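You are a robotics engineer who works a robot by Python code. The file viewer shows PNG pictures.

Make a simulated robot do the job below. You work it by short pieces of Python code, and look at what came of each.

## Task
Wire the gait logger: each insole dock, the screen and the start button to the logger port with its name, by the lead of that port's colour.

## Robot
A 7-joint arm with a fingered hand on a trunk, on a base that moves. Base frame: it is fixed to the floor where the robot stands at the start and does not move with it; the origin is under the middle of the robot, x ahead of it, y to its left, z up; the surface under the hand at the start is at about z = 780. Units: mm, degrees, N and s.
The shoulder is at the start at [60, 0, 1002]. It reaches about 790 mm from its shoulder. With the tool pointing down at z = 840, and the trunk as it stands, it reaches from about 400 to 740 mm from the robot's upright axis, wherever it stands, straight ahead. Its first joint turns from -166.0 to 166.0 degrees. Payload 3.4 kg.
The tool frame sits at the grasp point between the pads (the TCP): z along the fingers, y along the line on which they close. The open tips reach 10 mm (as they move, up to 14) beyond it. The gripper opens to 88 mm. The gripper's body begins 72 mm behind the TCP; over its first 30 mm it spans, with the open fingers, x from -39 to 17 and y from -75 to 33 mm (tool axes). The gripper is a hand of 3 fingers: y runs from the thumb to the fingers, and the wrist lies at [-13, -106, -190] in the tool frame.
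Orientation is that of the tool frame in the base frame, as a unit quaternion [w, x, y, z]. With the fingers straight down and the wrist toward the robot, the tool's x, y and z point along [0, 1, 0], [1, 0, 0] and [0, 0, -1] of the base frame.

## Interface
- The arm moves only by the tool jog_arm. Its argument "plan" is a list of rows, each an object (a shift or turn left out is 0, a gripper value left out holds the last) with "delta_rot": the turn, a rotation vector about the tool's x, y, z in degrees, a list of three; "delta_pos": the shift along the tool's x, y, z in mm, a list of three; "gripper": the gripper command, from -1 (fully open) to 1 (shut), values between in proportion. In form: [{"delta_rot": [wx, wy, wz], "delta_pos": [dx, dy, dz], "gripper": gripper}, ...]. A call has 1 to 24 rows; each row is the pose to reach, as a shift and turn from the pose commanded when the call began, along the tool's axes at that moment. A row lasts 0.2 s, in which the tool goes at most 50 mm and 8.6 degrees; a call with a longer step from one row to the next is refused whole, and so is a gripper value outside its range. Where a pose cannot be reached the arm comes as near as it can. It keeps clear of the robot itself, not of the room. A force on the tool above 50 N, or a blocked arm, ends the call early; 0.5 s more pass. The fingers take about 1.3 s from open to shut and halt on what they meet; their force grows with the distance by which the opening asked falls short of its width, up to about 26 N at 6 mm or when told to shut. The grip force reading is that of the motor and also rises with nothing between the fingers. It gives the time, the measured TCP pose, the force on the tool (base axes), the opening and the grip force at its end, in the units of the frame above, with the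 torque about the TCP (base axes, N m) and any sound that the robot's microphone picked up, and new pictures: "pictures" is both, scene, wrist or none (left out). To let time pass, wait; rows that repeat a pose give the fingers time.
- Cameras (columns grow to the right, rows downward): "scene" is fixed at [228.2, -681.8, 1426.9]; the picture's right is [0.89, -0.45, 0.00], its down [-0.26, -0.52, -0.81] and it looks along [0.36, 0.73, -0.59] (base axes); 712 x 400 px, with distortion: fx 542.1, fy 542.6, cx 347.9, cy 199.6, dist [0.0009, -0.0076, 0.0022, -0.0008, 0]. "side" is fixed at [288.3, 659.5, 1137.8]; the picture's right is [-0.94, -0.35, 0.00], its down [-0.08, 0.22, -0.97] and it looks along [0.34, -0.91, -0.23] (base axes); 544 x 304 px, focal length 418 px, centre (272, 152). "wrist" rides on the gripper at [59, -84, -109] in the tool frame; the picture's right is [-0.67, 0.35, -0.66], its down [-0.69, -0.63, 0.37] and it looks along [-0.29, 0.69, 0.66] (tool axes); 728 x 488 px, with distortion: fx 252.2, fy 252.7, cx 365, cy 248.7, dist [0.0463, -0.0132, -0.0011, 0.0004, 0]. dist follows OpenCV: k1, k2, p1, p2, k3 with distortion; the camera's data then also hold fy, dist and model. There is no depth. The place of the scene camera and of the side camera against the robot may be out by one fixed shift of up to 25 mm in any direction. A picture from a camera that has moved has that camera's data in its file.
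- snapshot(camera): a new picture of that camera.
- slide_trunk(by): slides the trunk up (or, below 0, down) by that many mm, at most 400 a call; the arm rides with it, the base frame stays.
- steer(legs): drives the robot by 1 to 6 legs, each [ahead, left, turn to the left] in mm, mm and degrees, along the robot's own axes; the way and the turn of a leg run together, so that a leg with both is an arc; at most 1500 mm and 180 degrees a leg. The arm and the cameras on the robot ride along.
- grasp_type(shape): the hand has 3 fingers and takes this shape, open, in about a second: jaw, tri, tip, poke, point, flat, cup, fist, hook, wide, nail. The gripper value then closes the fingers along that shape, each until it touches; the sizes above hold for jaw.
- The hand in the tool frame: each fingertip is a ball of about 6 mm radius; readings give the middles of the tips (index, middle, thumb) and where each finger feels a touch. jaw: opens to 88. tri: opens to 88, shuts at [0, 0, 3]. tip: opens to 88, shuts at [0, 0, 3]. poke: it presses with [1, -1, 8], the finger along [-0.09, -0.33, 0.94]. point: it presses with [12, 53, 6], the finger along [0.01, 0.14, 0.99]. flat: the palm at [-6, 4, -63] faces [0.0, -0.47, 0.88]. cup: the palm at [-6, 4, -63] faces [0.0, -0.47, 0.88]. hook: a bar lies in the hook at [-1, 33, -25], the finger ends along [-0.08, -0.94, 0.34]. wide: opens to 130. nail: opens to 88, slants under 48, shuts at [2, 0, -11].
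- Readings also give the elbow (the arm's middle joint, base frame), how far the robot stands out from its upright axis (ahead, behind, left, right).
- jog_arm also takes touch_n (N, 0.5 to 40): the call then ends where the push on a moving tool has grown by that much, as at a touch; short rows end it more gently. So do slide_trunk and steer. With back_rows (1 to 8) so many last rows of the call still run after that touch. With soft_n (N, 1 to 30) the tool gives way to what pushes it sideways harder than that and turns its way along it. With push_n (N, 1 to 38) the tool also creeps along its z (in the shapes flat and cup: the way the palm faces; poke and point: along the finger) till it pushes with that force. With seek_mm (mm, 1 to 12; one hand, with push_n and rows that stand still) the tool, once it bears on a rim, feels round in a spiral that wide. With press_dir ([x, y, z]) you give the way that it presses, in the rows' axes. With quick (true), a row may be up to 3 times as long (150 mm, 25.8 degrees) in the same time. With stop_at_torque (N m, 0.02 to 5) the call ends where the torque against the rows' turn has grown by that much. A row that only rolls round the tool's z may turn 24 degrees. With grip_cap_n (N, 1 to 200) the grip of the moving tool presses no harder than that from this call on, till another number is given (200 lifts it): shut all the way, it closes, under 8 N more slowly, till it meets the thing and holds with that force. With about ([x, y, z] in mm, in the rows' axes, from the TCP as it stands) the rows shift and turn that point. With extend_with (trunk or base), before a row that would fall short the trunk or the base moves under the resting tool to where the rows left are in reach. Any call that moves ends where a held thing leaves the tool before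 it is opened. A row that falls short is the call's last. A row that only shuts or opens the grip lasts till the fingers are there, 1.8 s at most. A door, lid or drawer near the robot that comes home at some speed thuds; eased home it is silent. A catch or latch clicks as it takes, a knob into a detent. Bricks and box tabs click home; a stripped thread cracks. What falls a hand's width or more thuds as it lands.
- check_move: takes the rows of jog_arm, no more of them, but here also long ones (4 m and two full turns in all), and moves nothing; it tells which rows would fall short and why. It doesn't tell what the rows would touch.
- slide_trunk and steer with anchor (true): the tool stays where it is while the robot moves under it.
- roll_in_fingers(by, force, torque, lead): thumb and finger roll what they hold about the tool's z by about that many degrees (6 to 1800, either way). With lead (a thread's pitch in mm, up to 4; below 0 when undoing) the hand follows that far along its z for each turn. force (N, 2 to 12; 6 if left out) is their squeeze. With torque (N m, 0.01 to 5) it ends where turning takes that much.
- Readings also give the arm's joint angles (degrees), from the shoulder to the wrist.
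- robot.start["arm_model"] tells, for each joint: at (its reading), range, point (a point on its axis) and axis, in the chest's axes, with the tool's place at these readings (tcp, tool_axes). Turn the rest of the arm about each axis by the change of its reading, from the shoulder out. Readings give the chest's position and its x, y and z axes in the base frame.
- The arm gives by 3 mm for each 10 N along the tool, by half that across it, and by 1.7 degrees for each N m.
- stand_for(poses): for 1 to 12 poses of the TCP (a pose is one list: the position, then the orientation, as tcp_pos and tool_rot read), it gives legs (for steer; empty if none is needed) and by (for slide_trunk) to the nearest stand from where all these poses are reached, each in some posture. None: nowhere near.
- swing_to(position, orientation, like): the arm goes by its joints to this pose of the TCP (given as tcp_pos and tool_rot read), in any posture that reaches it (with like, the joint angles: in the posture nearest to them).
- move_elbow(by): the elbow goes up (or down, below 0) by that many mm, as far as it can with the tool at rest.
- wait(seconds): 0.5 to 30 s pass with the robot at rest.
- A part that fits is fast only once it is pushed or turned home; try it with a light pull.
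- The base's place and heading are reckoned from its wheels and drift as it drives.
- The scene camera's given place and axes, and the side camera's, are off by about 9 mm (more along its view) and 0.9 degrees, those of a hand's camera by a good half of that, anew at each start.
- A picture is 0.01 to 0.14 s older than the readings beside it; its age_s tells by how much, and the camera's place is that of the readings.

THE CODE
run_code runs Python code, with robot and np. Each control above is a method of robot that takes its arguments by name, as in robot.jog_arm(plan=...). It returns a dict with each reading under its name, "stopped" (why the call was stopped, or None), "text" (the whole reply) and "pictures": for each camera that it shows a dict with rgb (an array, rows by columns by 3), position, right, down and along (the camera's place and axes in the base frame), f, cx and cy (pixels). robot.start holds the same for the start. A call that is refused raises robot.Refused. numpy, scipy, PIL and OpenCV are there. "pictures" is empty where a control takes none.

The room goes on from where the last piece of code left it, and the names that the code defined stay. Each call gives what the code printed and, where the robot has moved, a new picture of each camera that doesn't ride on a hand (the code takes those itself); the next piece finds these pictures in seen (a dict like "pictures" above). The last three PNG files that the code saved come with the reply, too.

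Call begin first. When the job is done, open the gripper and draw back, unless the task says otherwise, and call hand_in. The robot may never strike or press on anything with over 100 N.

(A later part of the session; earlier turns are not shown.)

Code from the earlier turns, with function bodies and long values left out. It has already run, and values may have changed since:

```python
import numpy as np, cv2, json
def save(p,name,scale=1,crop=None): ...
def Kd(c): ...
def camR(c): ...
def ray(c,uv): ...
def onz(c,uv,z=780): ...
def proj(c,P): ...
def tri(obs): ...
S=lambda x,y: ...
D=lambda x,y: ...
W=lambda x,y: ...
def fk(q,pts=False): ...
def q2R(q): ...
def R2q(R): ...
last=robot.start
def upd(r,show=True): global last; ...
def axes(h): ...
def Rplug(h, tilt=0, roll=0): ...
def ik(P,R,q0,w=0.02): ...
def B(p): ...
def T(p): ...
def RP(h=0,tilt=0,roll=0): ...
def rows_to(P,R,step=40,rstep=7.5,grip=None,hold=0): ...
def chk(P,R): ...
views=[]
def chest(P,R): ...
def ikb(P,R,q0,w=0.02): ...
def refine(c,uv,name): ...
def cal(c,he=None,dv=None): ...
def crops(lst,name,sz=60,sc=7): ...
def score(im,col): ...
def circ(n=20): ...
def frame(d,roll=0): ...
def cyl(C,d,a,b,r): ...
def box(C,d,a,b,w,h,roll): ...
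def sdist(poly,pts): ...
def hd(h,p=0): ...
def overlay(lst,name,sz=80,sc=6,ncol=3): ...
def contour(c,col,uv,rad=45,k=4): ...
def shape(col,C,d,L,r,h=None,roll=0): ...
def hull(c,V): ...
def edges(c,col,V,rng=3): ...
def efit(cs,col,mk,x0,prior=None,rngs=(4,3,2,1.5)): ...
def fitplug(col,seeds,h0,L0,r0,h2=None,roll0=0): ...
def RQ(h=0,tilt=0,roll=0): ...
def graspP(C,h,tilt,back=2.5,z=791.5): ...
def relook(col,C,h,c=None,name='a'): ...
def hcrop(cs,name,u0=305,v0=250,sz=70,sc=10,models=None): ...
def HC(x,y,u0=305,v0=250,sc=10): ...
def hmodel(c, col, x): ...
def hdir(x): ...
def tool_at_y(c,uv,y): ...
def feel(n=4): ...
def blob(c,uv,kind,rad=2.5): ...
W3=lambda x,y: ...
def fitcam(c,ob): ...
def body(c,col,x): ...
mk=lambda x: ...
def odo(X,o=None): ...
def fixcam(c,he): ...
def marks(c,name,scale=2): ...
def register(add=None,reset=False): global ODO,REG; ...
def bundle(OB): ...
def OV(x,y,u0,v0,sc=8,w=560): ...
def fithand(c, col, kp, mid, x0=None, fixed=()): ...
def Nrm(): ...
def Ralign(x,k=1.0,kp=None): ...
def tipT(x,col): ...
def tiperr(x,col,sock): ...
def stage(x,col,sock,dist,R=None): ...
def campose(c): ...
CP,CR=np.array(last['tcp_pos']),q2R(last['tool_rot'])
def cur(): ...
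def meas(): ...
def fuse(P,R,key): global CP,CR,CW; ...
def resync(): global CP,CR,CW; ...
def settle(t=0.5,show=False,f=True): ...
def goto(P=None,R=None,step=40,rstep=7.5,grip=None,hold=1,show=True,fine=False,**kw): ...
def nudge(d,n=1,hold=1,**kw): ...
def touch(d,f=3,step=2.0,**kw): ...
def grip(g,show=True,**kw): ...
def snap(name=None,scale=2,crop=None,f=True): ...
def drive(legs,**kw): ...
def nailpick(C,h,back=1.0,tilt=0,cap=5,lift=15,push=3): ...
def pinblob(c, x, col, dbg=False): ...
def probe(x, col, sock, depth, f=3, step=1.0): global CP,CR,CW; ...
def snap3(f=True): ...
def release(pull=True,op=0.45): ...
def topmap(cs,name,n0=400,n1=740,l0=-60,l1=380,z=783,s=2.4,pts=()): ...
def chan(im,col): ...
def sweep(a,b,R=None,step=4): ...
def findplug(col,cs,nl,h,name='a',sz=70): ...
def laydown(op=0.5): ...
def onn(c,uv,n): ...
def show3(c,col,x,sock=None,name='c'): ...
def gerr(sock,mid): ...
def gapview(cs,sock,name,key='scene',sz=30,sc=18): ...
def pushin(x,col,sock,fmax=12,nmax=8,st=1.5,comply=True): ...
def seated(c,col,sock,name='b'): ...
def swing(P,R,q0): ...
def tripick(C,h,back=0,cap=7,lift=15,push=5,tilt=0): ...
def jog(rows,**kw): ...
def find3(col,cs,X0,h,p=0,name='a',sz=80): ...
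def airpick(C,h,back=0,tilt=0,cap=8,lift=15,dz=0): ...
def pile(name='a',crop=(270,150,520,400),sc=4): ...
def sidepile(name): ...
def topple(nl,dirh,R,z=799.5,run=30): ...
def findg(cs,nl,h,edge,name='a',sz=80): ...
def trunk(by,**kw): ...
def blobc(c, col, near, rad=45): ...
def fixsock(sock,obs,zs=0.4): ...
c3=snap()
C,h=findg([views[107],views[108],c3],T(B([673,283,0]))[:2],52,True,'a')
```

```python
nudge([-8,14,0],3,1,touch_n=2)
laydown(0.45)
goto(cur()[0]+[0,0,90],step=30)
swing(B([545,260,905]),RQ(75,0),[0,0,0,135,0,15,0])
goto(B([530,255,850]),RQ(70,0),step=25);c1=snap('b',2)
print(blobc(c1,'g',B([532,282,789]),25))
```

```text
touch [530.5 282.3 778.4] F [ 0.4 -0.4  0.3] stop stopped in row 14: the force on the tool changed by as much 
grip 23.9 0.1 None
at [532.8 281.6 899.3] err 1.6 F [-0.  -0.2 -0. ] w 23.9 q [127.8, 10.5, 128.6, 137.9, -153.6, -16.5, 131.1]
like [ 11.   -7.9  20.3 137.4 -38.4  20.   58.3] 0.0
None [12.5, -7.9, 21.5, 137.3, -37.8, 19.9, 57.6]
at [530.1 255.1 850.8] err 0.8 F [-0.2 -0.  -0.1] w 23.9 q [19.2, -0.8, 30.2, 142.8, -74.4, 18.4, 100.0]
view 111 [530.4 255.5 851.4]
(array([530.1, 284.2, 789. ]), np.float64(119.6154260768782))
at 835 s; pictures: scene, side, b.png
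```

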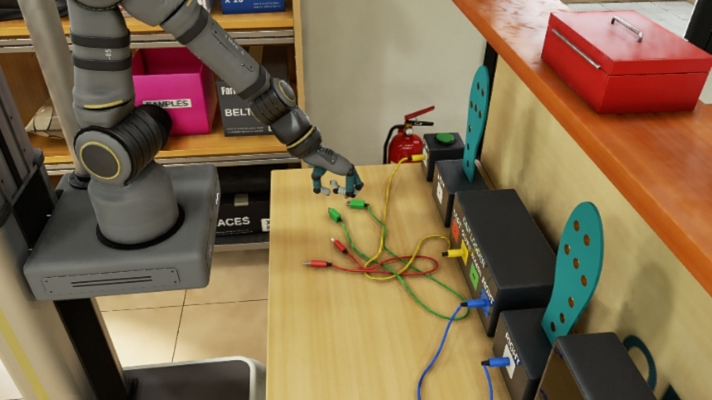

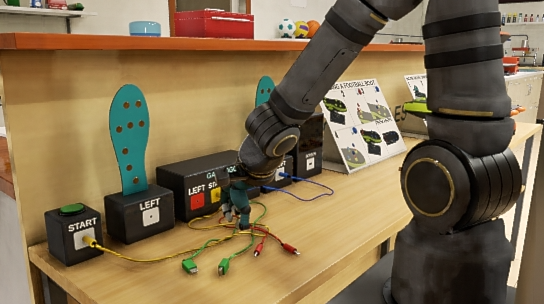

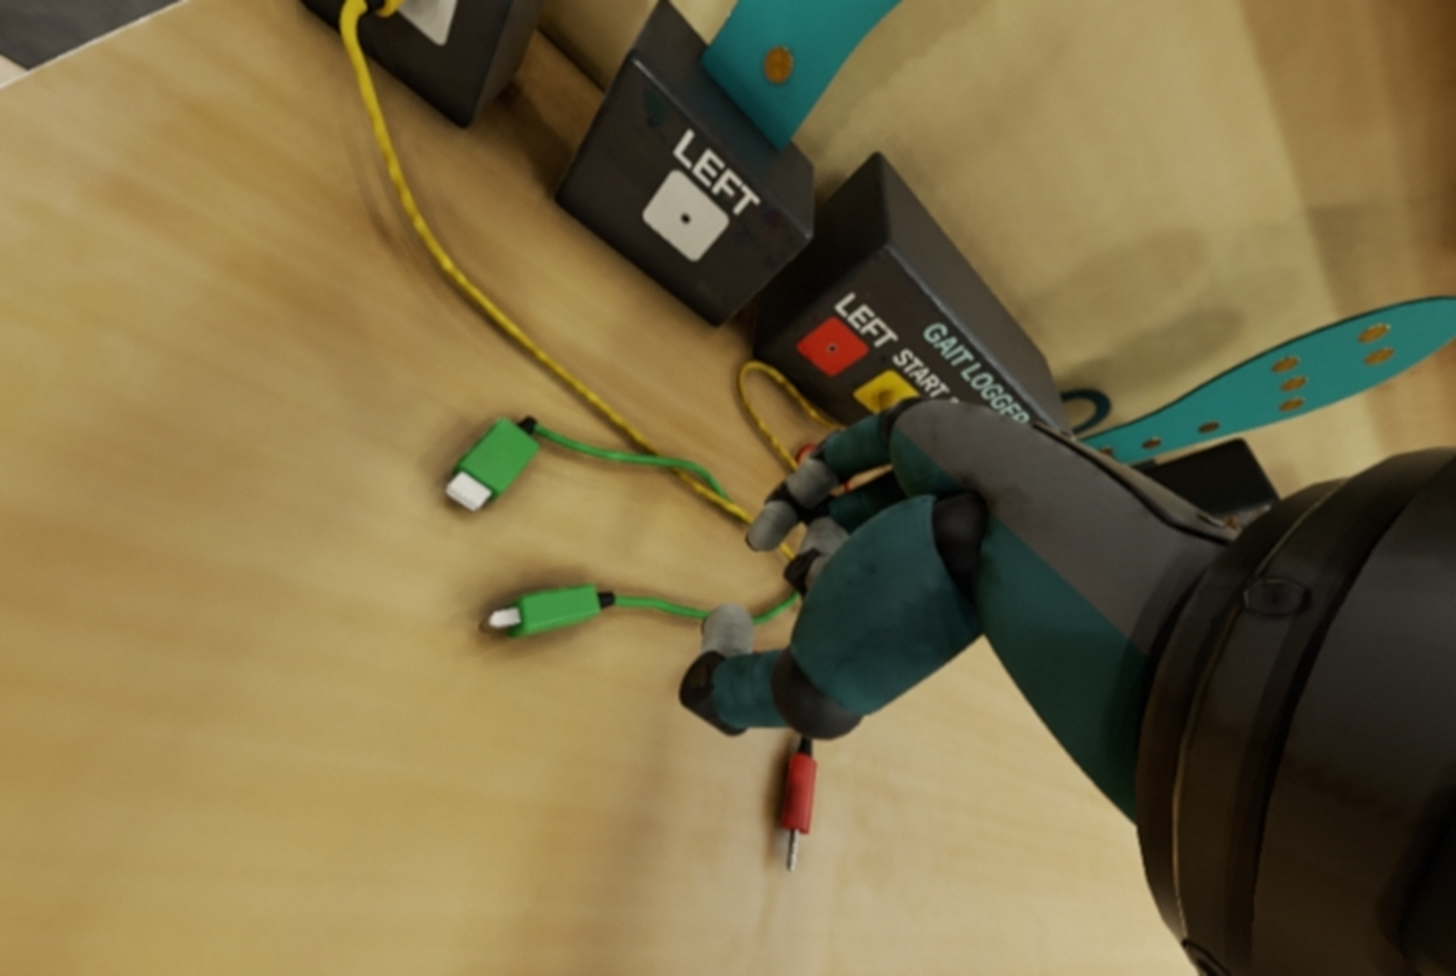

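```python
goto(B([520,290,850]),RQ(30,0),step=25);c2=snap()
C,h=findg([c1,c2],(530,284),118,True,'a')
upd(robot.grasp_type(shape='poke'),False);settle();print(last['fingertips'])
def topple2(C,h,sgn,R,lead=2.0,run=24,pre=0.8):
    tip=np.mean([ (settle(),np.array(last['fingertips'][0]))[1] for _ in range(1)],0);d=hd(h+90*sgn)
    P=np.array([C[0],C[1],780.6+16.3+6])+d*lead-R@tip
    goto(P+[0,0,20],R,step=20,show=False);goto(P+[0,0,5],R,step=10,fine=True)
    touch([0,0,-9],1.5,0.7);print('ball',T(meas()[0]+meas()[1]@tip),last.get('touch'))
    nudge([0,0,-pre]);settle();print('F',T(last['mean force']))
    for k in range(3):
        nudge(T(d*run/3),4,1);print('F',T(last['ft_force']),last.get('touch'))
    nudge([0,0,45],3);settle()
topple2(C,h,1,RQ(30,0))
c=snap('b',2)
```

```text
at [519.7 290.3 849.3] err 0.8 F [ 0.1  0.  -0.2] w 23.9 q [7.1, 13.6, 36.5, 128.9, -57.6, 56.7, 129.3]
view 112 [519.4 290.2 848.9]
plug [529.1 284.9 788.8] 118.9 0.37
[[1.2, 0.4, 1.6], [-8.5, -2.6, -39.6], [5.6, -2.2, -34.0]]
at [524.2 283.9 810.6] err 0.1 F [0.1 0.3 0.3] w 0.0 q [4.9, 21.1, 33.0, 129.0, -65.7, 54.9, 137.4]
touch [522.7 283.5 807.6] F [-0.1 -0.3  2.9] stop stopped in row 8: the force on the tool changed by as much a
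ball [525.9 283.6 805. ] [[4.1, 3.5, 9.5], None, None]
F [ 0.1 -0.5  0.7]
F [ 0.3  0.7 -0.8] None
F [ 0.2 -0.   0.1] None
F [-0.2  0.7  0.9] None
view 113 [501.7 272.8 850.9]
at 852 s; pictures: scene, side, a.png, b.png
```

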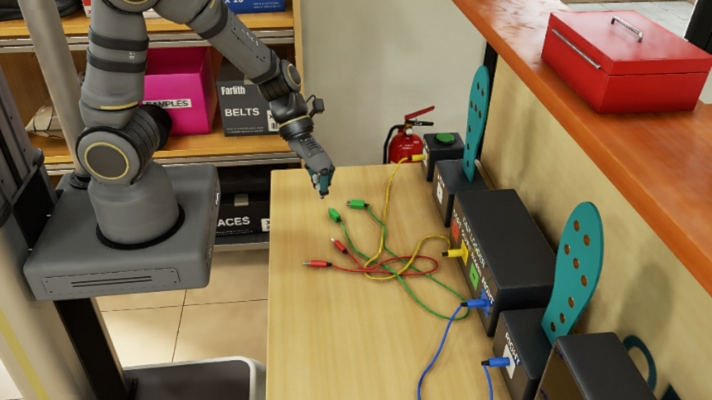

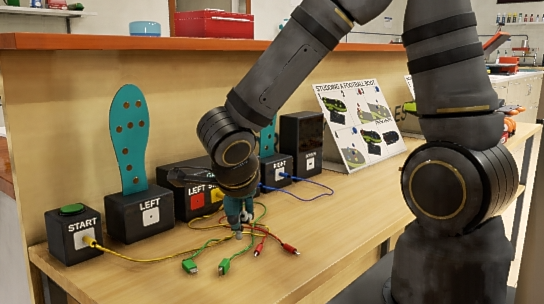

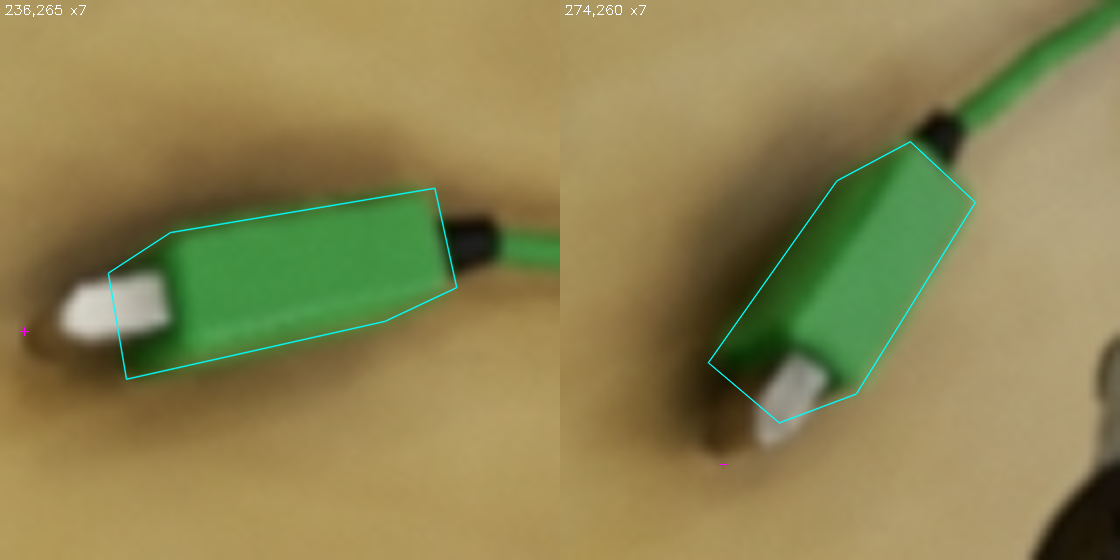

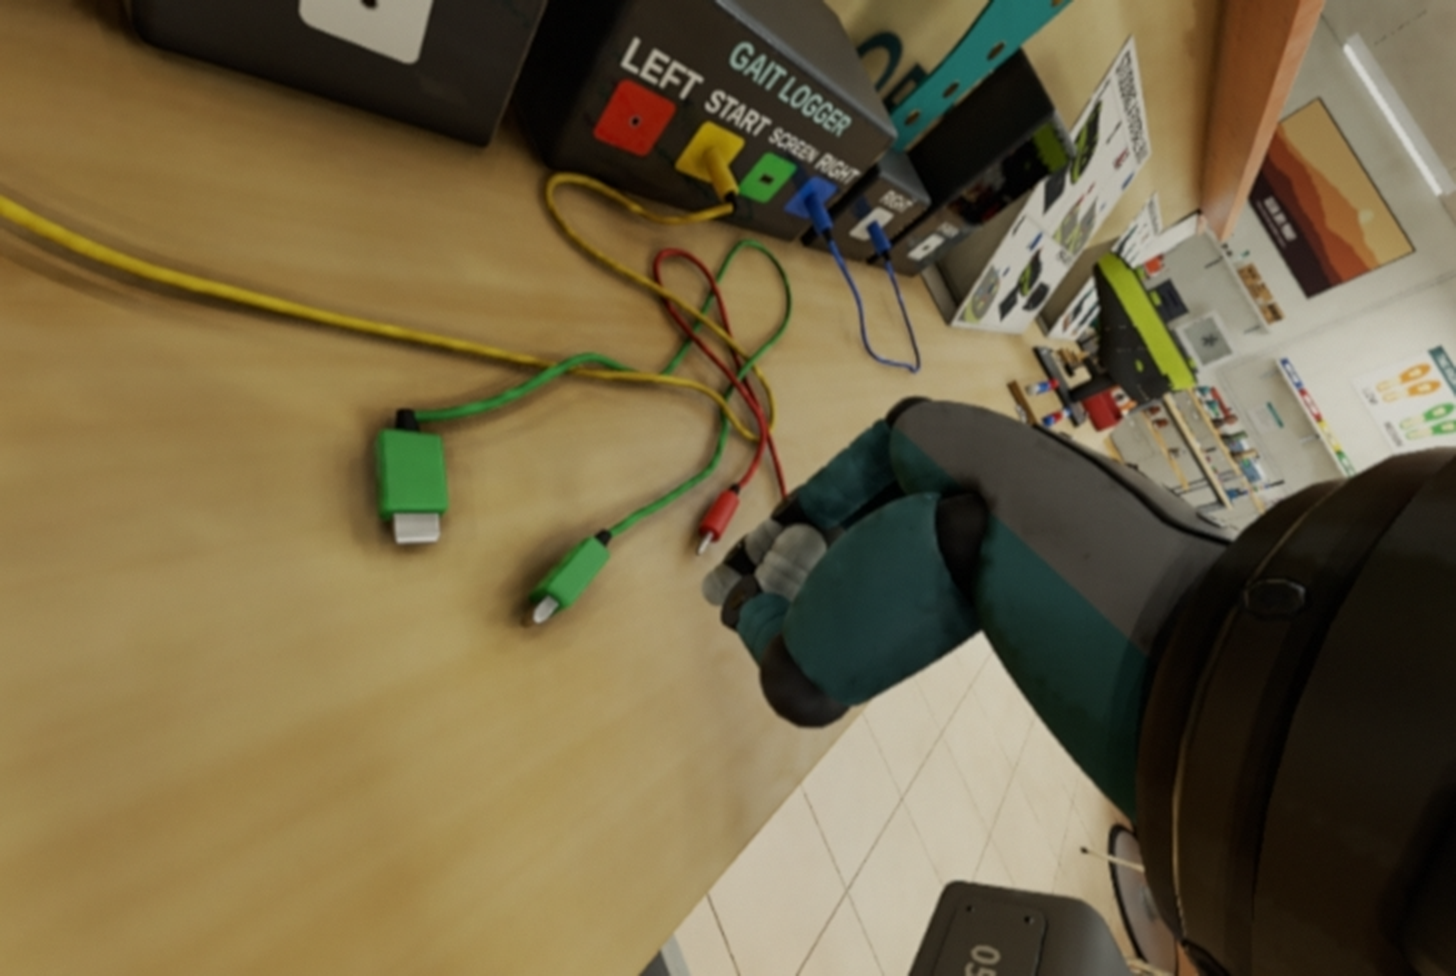

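```python
R=RQ(30,0);tip=np.array(last['fingertips'][0]);print(tip);d=hd(h+90)
P=np.array([C[0],C[1],780.6+16.3+6])-d*0.5-R@tip
goto(P+[0,0,15],R,step=20,show=False);goto(P+[0,0,4],R,step=10,fine=True)
touch([0,0,-8],1.5,0.7);print('ball',T(meas()[0]+meas()[1]@tip),last.get('touch'),last['fingertips'][0])
for k in range(4):
    nudge([0,0,-0.9]);settle();print('F',T(last['mean force']),last.get('touch'))
    if last['mean force'][2]>3: break
ss=[snap3(False)]
for k in range(4):
    nudge(T(d*5)+[0,0,-0.4],3,2);print('F',T(last['mean force']),last.get('touch'));ss.append(snap3(False))
overlay([(s['side'],[],C) for s in ss]+[(cal(s),[],C) for s in ss],'a',56,6,5)
```

```text
[1.5 0.2 3.4]
at [528.2 284.5 810.2] err 0.1 F [ 0.  -0.  -0.5] w 0.0 q [3.9, 21.5, 31.5, 128.0, -65.7, 54.4, 136.3]
touch [529.6 284.6 808.4] F [-1.1  0.2  0.6] stop stopped in row 9: the force on the tool changed by as much a
ball [530.9 285.2 805. ] [[3.4, 2.0, 8.0], None, None] [2.6, 0.6, 1.7]
F [-0.4 -0.8  2. ] [[4.5, 3.1, 8.6], None, None]
F [-0.   0.4  2.8] [[4.0, 1.7, 7.9], None, None]
F [-1.1  0.7  7.8] [[3.9, 3.4, 7.9], None, None]
view 114 [528.8 283.5 806.2]
F [ 2.   1.3 10.1] [[4.7, 4.2, 8.4], None, None]
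view 115 [525.3 282.  806.7]
F [ 0.7 -0.6  4.5] [[5.4, -7.0, 5.8], None, None]
view 116 [519.9 279.3 804.5]
F [-0.6  0.7  1.7] [[5.2, -5.1, 6.5], None, None]
view 117 [516.1 277.6 804. ]
F [-0.4 -0.2  0.8] None
view 118 [510.7 273.7 802.6]
at 870 s; pictures: scene, side, a.png
```

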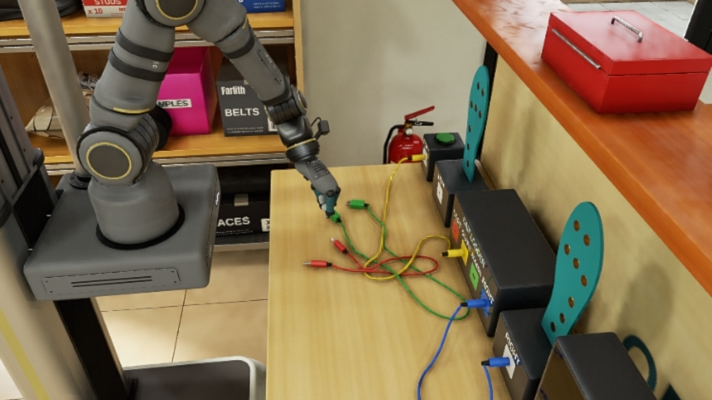

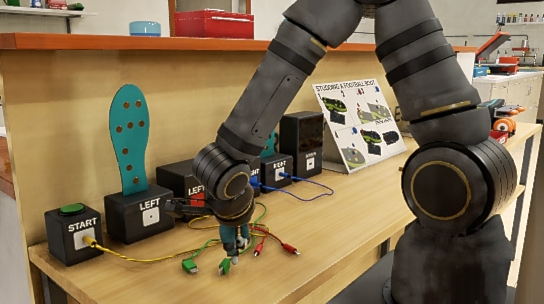

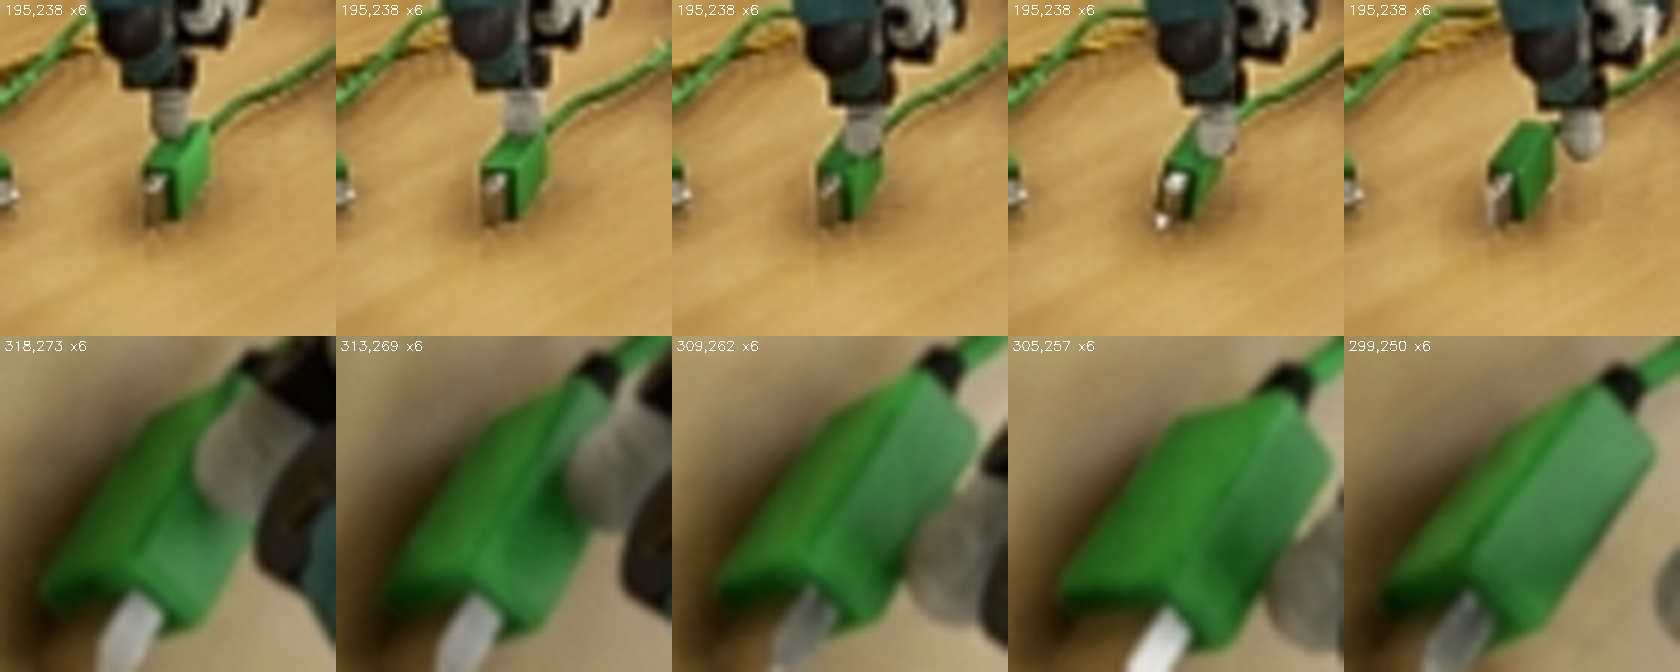

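```python
nudge([0,0,40],3);goto(B([520,290,850]),RQ(30,0),step=25);c2=snap()
C,h=findg([c2],(529,285),118,True,'a')
def topple3(C,h,sgn,R,n=2):
    tip=np.array([2.5,1.0,4.5]);d=hd(h+90*sgn)
    pt=lambda s,z:np.array([C[0],C[1],780.6+z])+d*s-R@tip
    goto(pt(-19,40),R,step=20,show=False);goto(pt(-17,11.5),R,step=10,fine=True)
    P0=CP.copy();path=[pt(-13.3,12.5)]+[pt(-13.3+10.6*(i+1)/n,12.5+7*(i+1)/n) for i in range(n)]+[pt(4,20.3),pt(11,20.5),pt(11,20.5)]
    jog([{'delta_pos':(CR.T@(p-P0)).tolist()} for p in path]);print('F',T(last['ft_force']),last.get('touch'))
    nudge([0,0,45],3);settle()
topple3(C,h,1,RQ(30,0))
c=snap('b',2)
```

```text
at [520.2 289.8 849.6] err 0.5 F [-0.1 -0.  -0.1] w 0.0 q [4.5, 13.2, 33.5, 128.8, -57.0, 56.3, 129.0]
view 119 [520.  289.3 848.9]
plug [528.5 284.7 788.8] 116.3 0.34
at [541.1 291.8 796.5] err 0.1 F [ 0.6 -0.2  0. ] w 0.0 q [0.5, 26.8, 28.6, 124.1, -67.7, 55.0, 138.6]
F [-0.4  0.  -0.1] None
view 120 [516.2 280.  849.7]
at 879 s; pictures: scene, side, a.png, b.png
```

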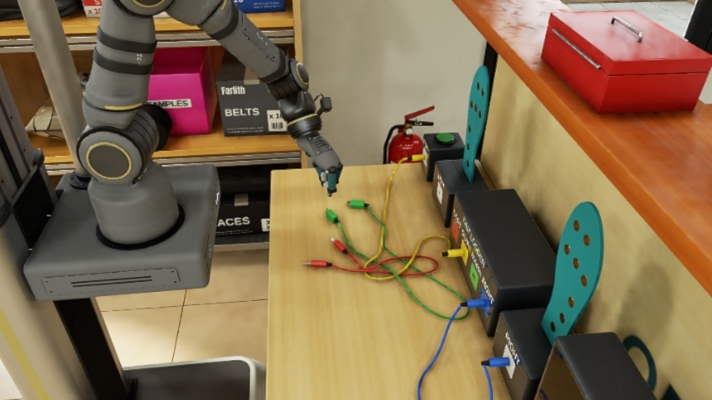

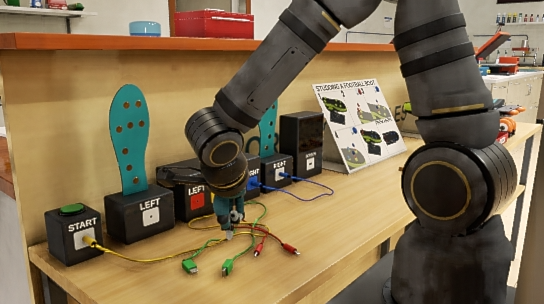

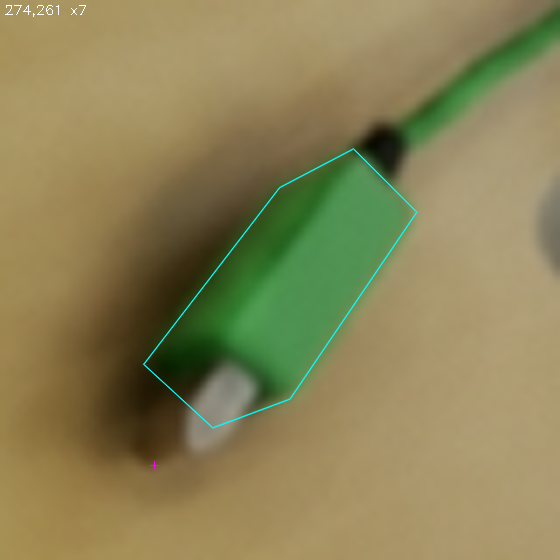

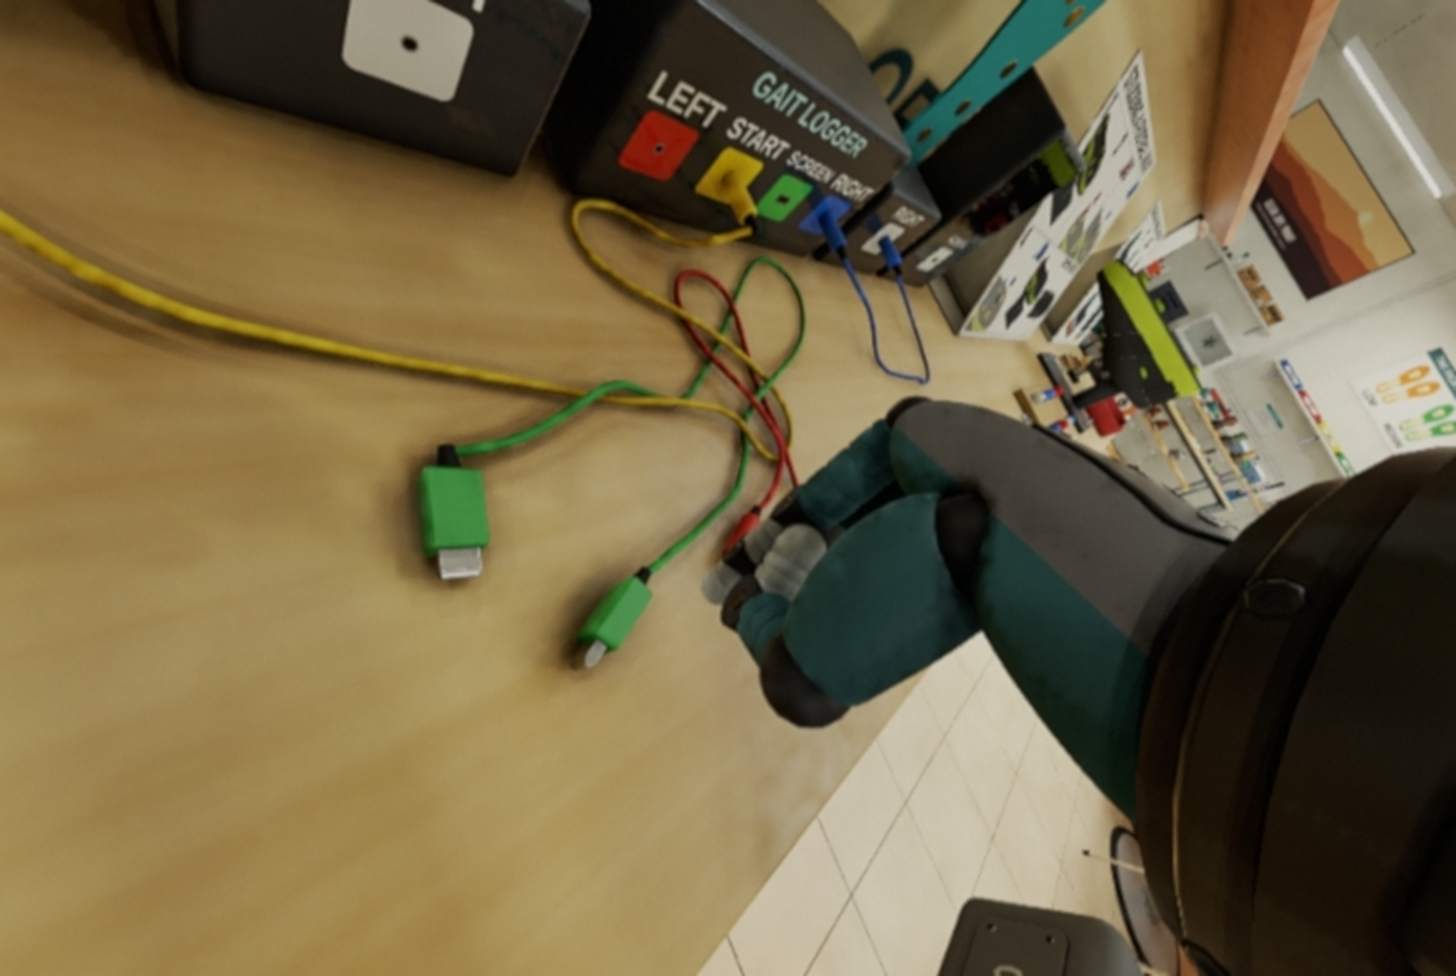

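```python
print(blobc(c,'g',B([525,283,789]),25))
C,h=findg([c],(525,283),116,True,'a')
upd(robot.grasp_type(shape='nail'),False);settle()
goto(B([535,275,850]),RQ(95,0),step=25,grip=0.45)
print(chk(C+[0,0,-10],RQ(h,0)))
airpick(C,h,back=0,tilt=0,cap=8,lift=12,dz=1.5)
goto(B([520,268,790]),RQ(25,0),step=15,rstep=6)
c=snap('b',2)
```

```text
(array([523.3, 281.5, 789. ]), np.float64(114.74314889139139))
plug [522.6 282.9 788.8] 117.2 0.27
at [534.7 275.2 850.3] err 0.5 F [-0.1  0.1 -0.2] w 24.8 q [85.8, 19.2, 93.6, 143.3, -94.2, 17.3, 85.4]
every row is in reach
fingertips at the last pose, as now bent (base frame): [[606.0, 83.0, 790.0], [587.0, 70.0, 819.0], [570.0, 78.0, 791.0]]
at [523.5 280.7 804. ] err 0.5 F [-0.4 -0.1  0.2] w 24.8 q [73.8, 33.4, 73.1, 142.5, -118.2, 10.4, 76.4]
at [523.2 280.9 779.4] err 0.4 F [-0.2  0.4 -0.3] w 24.8 q [72.1, 43.9, 69.8, 142.3, -126.1, 18.1, 76.9]
None
[[2.8, 7.7, -9.2], [-6.8, -2.7, -45.2], [2.2, -12.6, -12.9]] [[1.8, 4.7, -8.7], None, [0.6, -8.1, -9.6]] 6.8
at [523.2 281.1 791.4] err 0.2 F [-0.4  0.1 -0.4] w 7.0 q [73.1, 39.3, 71.8, 142.6, -122.0, 15.0, 76.2]
[[2.8, 7.7, -9.2], [-7.1, -2.1, -49.5], [2.2, -12.6, -12.9]] [[2.5, 3.4, -8.4], None, [1.4, -7.4, -10.1]]
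at [519.4 267.8 789.8] err 0.7 F [ 0.2 -0.3 -0.1] w 6.9 q [40.0, 51.9, 69.9, 129.6, -90.4, 83.6, 149.3]
view 121 [519.1 267.9 789.7]
at 897 s; pictures: scene, side, a.png, b.png
```

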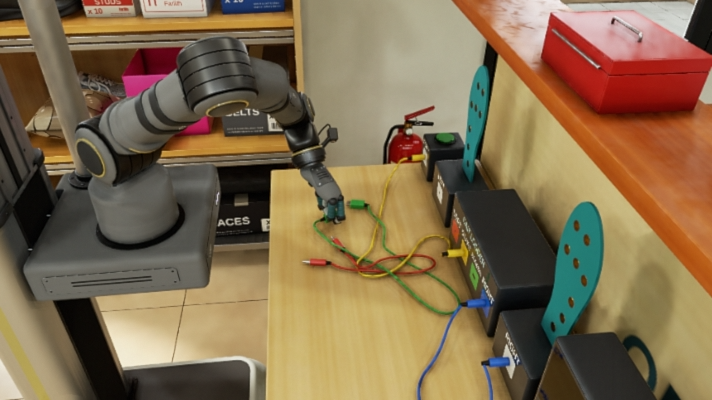

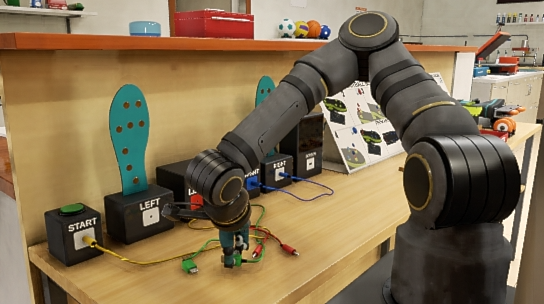

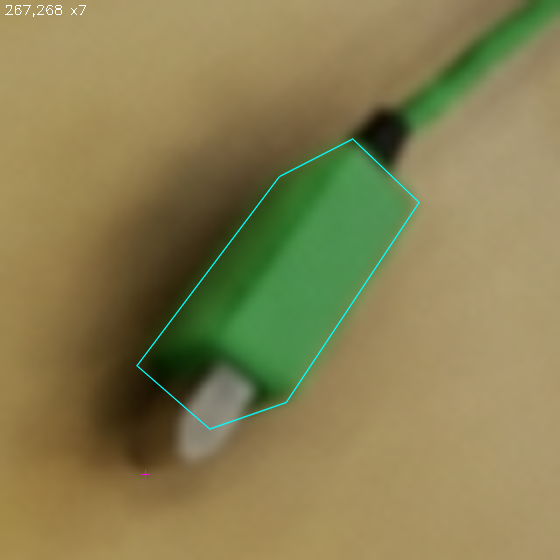

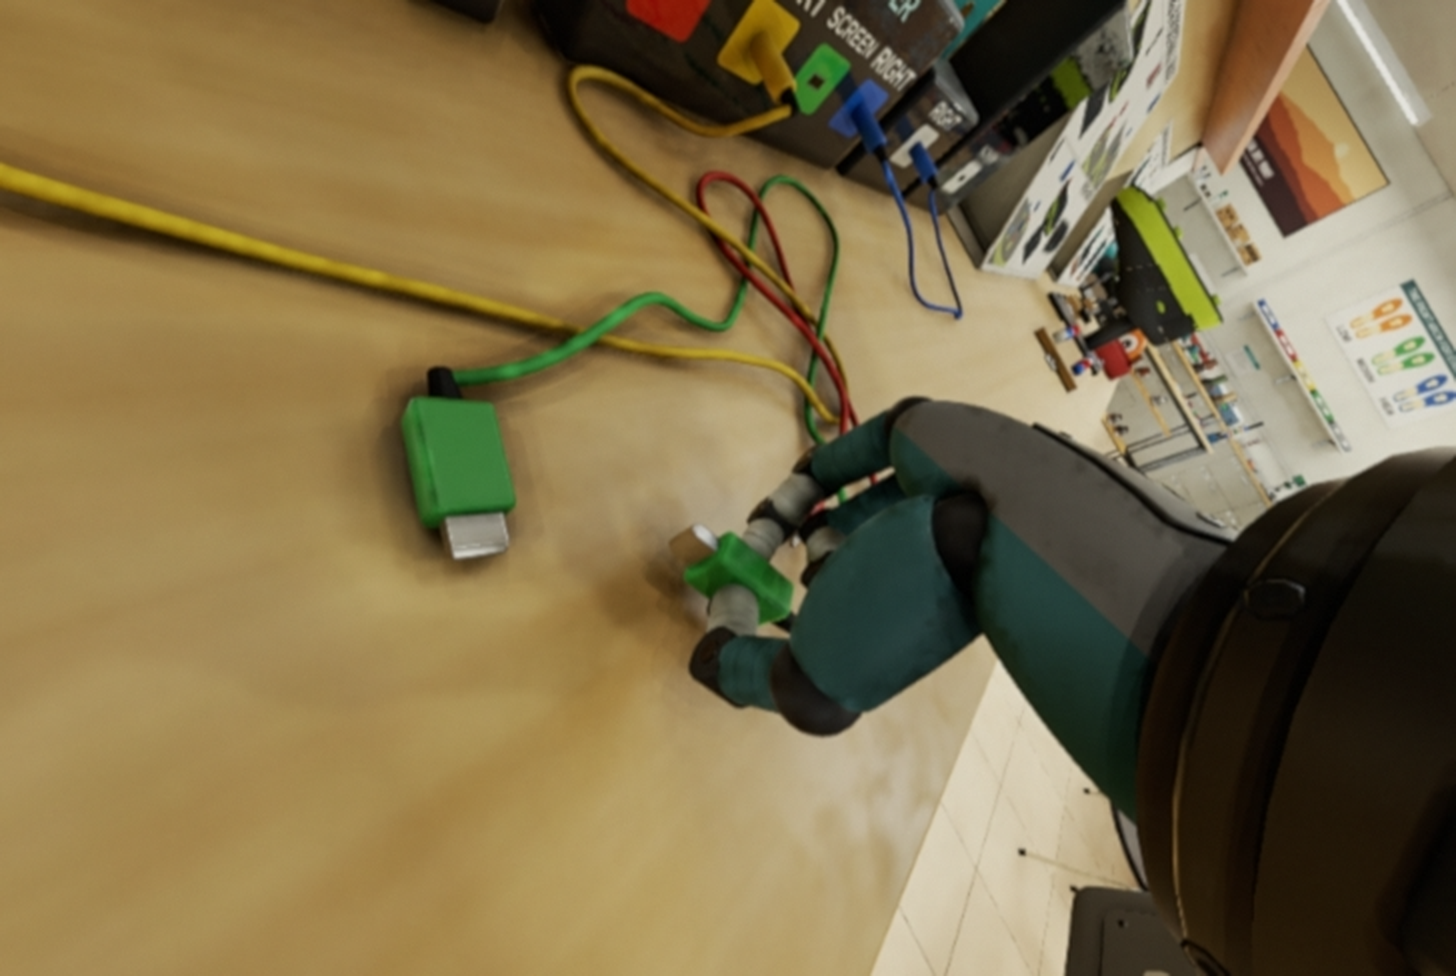

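```python
laydown(0.45)
goto(cur()[0]+[0,0,90],step=30)
swing(B([535,270,905]),RQ(30,0),[0,5,0,125,-50,50,120])
upd(robot.grasp_type(shape='tip'),False);settle()
goto(B([515,270,850]),RQ(25,0),step=25,grip=0.75);settle();print(last['fingertips'],last['gripper_width'])
c=snap3();save(c,'b',2)
print(blobc(c,'g',B([521,269,789]),25))
C,h=findg([c],(521,269),25,True,'a')
save(c['side'],'c',8,(190,190,290,290))
for ro in (55,-55): R=RQ(25,0,ro);print(ro,T(R[:,0]).round(2).tolist(),T(R[:,1]).round(2).tolist(),T(R[:,2]).round(2).tolist())
```

```text
touch [519.7 268.9 779.3] F [-0.  -1.1 -0.1] stop stopped in row 14: the force on the tool changed by as much 
grip 23.7 0.1 None
at [519.1 268.5 900.6] err 1.0 F [0.2 0.4 0.2] w 24.1 q [55.1, 41.6, 92.8, 127.0, -75.1, 90.0, 135.0]
like [-11.7   3.9  11.7 125.2 -46.7  56.8 112.4] 0.0
None [-9.4, 3.9, 14.3, 125.1, -46.9, 57.3, 112.6]
at [515.6 269.6 850.6] err 0.9 F [-0.5 -0.1  0.1] w 8.7 q [-11.1, 10.0, 14.1, 129.8, -51.5, 54.1, 126.9]
[[0.4, 10.4, 4.0], [-6.9, -2.6, -40.9], [-0.1, -12.0, 3.2]] 8.6
view 122 [515.7 269.6 851.2]
(array([521.6, 275.1, 789. ]), np.float64(43.63909860413093))
plug [522.7 275.9 788.8] 40.0 0.18
55 [0.91, 0.42, 0.0] [0.24, -0.52, -0.82] [-0.35, 0.74, -0.57]
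-55 [0.91, 0.42, -0.0] [0.24, -0.52, 0.82] [0.35, -0.74, -0.57]
at 913 s; pictures: scene, side, b.png, a.png, c.png
```

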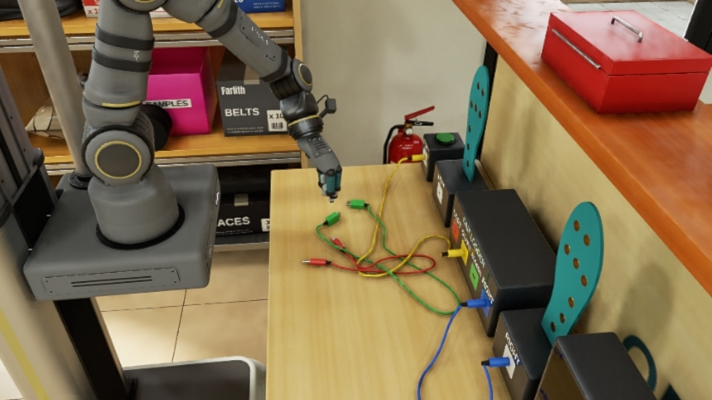

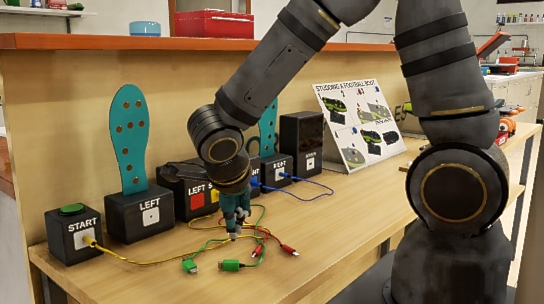

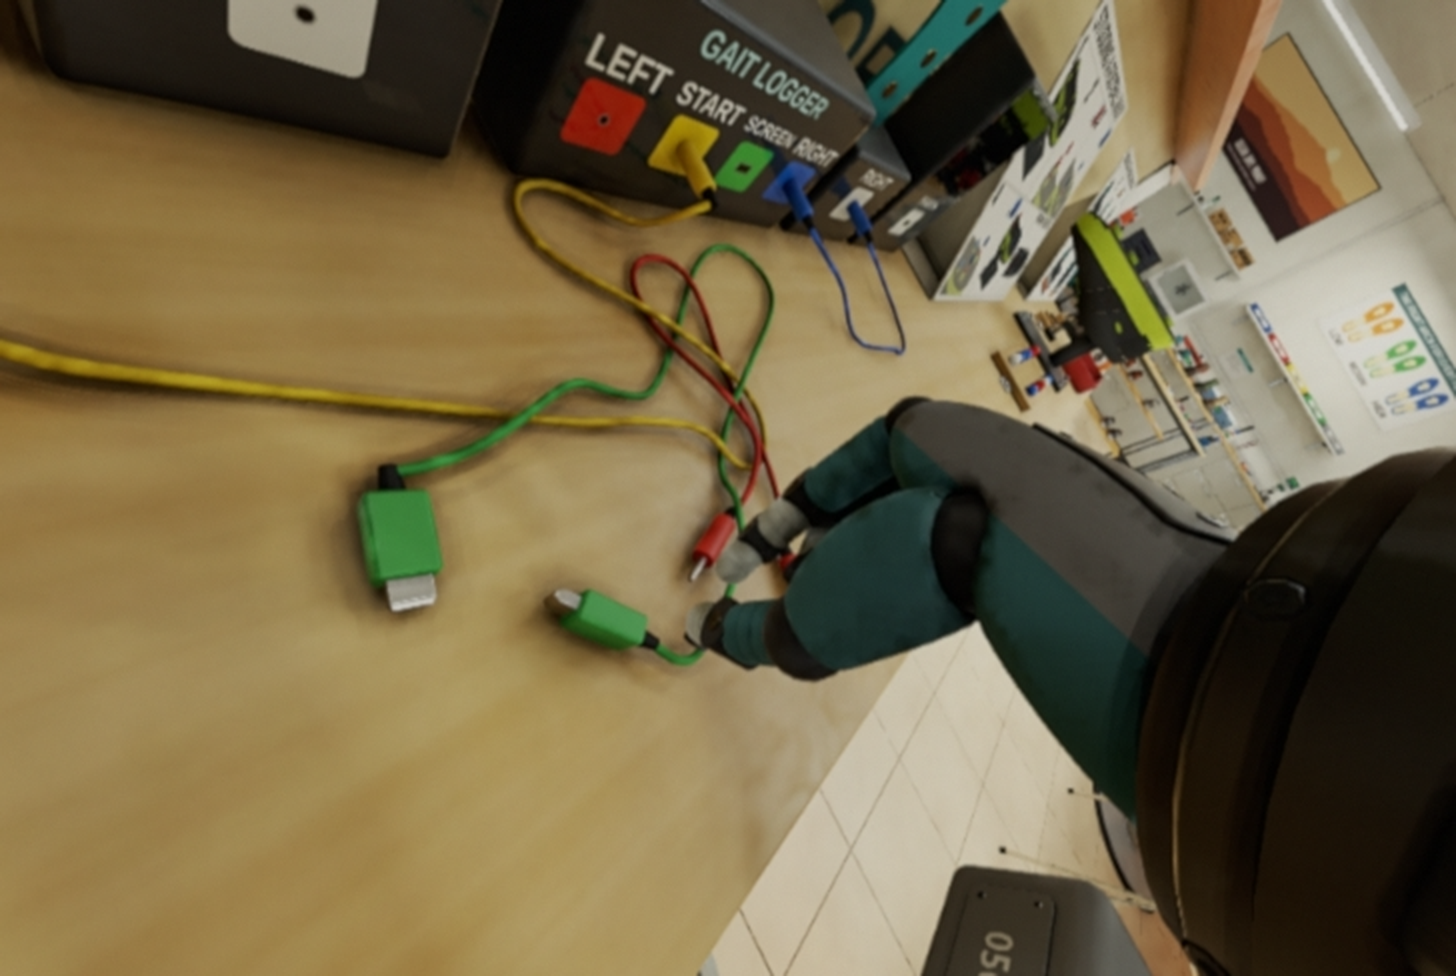

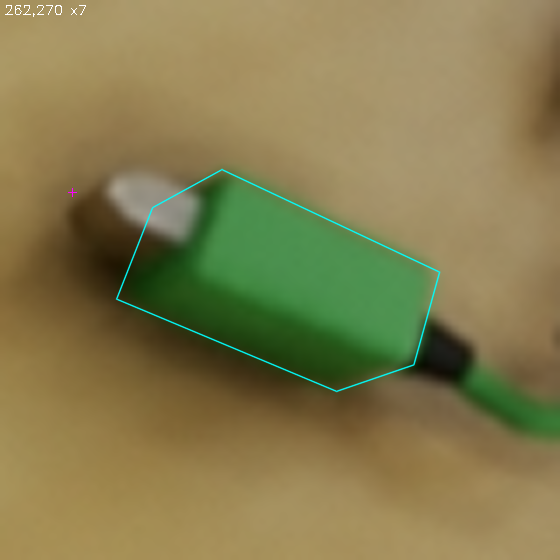

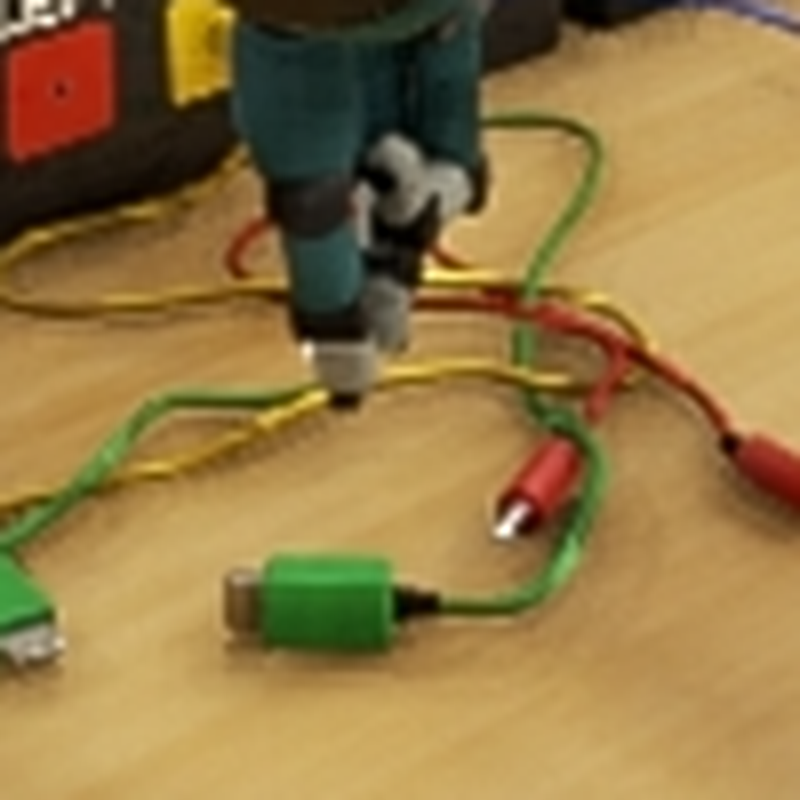

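```python
R=RQ(h,0);P=np.array([C[0],C[1],780.6+8.15+2.5])-R@np.array([0.2,-0.7,3.3])
print(chk(P+[0,0,10],RQ(h,0,58)))
goto(P+[0,0,25],R,step=20,fine=True,grip=0.45);goto(P,R,step=5);print(last.get('touch'),last['gripper_width'])
jog([{'gripper':1}]*2,grip_cap_n=8);print(last['fingertips'],last.get('touch'),last['gripper_width'])
goto(cur()[0]+[0,0,25],step=6);print(last['fingertips'],last.get('touch'))
goto(cur()[0],RQ(h,0,55),rstep=5);print(last['fingertips'],last.get('touch'),T(last['elbow']))
c=snap3();save(c,'b',2)
overlay([(c[k],[],c['P']) for k in ('side','scene')],'a',100,8)
```

```text
every row is in reach
fingertips at the last pose, as now bent (base frame): [[588.0, 71.0, 792.0], [591.0, 40.0, 827.0], [584.0, 82.0, 812.0]]
at [523.  275.4 819.5] err 0.2 F [-0.  -0.1 -0.3] w 21.2 q [-11.7, 13.2, 12.8, 134.4, -65.7, 43.1, 128.7]
at [523.  275.5 794.4] err 0.3 F [ 0.  -0.4 -0.1] w 21.2 q [-13.0, 18.5, 11.5, 134.1, -71.4, 41.8, 135.7]
None 21.2
[[1.5, 9.3, 4.1], [-7.0, -3.3, -44.9], [-0.3, -9.7, 2.6]] [[1.5, 6.0, 2.9], None, [0.6, -5.4, 2.9]] 5.5
at [523.1 275.7 819.1] err 0.3 F [-0.   0.3 -0.1] w 5.6 q [-12.0, 13.5, 12.6, 134.1, -65.6, 43.1, 128.7]
[[1.5, 9.3, 4.1], [-7.1, -2.3, -49.7], [-0.3, -9.7, 2.6]] [[1.6, 5.9, 3.9], None, [-0.4, -5.9, 2.8]]
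at [523.3 276.1 819.2] err 0.5 F [ 0.1 -0.1  0. ] w 5.6 q [25.1, 30.9, 23.2, 107.7, 1.7, 56.1, 45.5]
[[1.5, 9.3, 4.1], [-7.1, -2.3, -49.7], [0.3, -9.9, 3.4]] [[0.4, 6.3, 3.9], None, [0.9, -6.2, 1.9]] [ 334.6  173.3 1214.7]
view 123 [523.7 276.5 819.2]
at 925 s; pictures: scene, side, b.png, a.png
```

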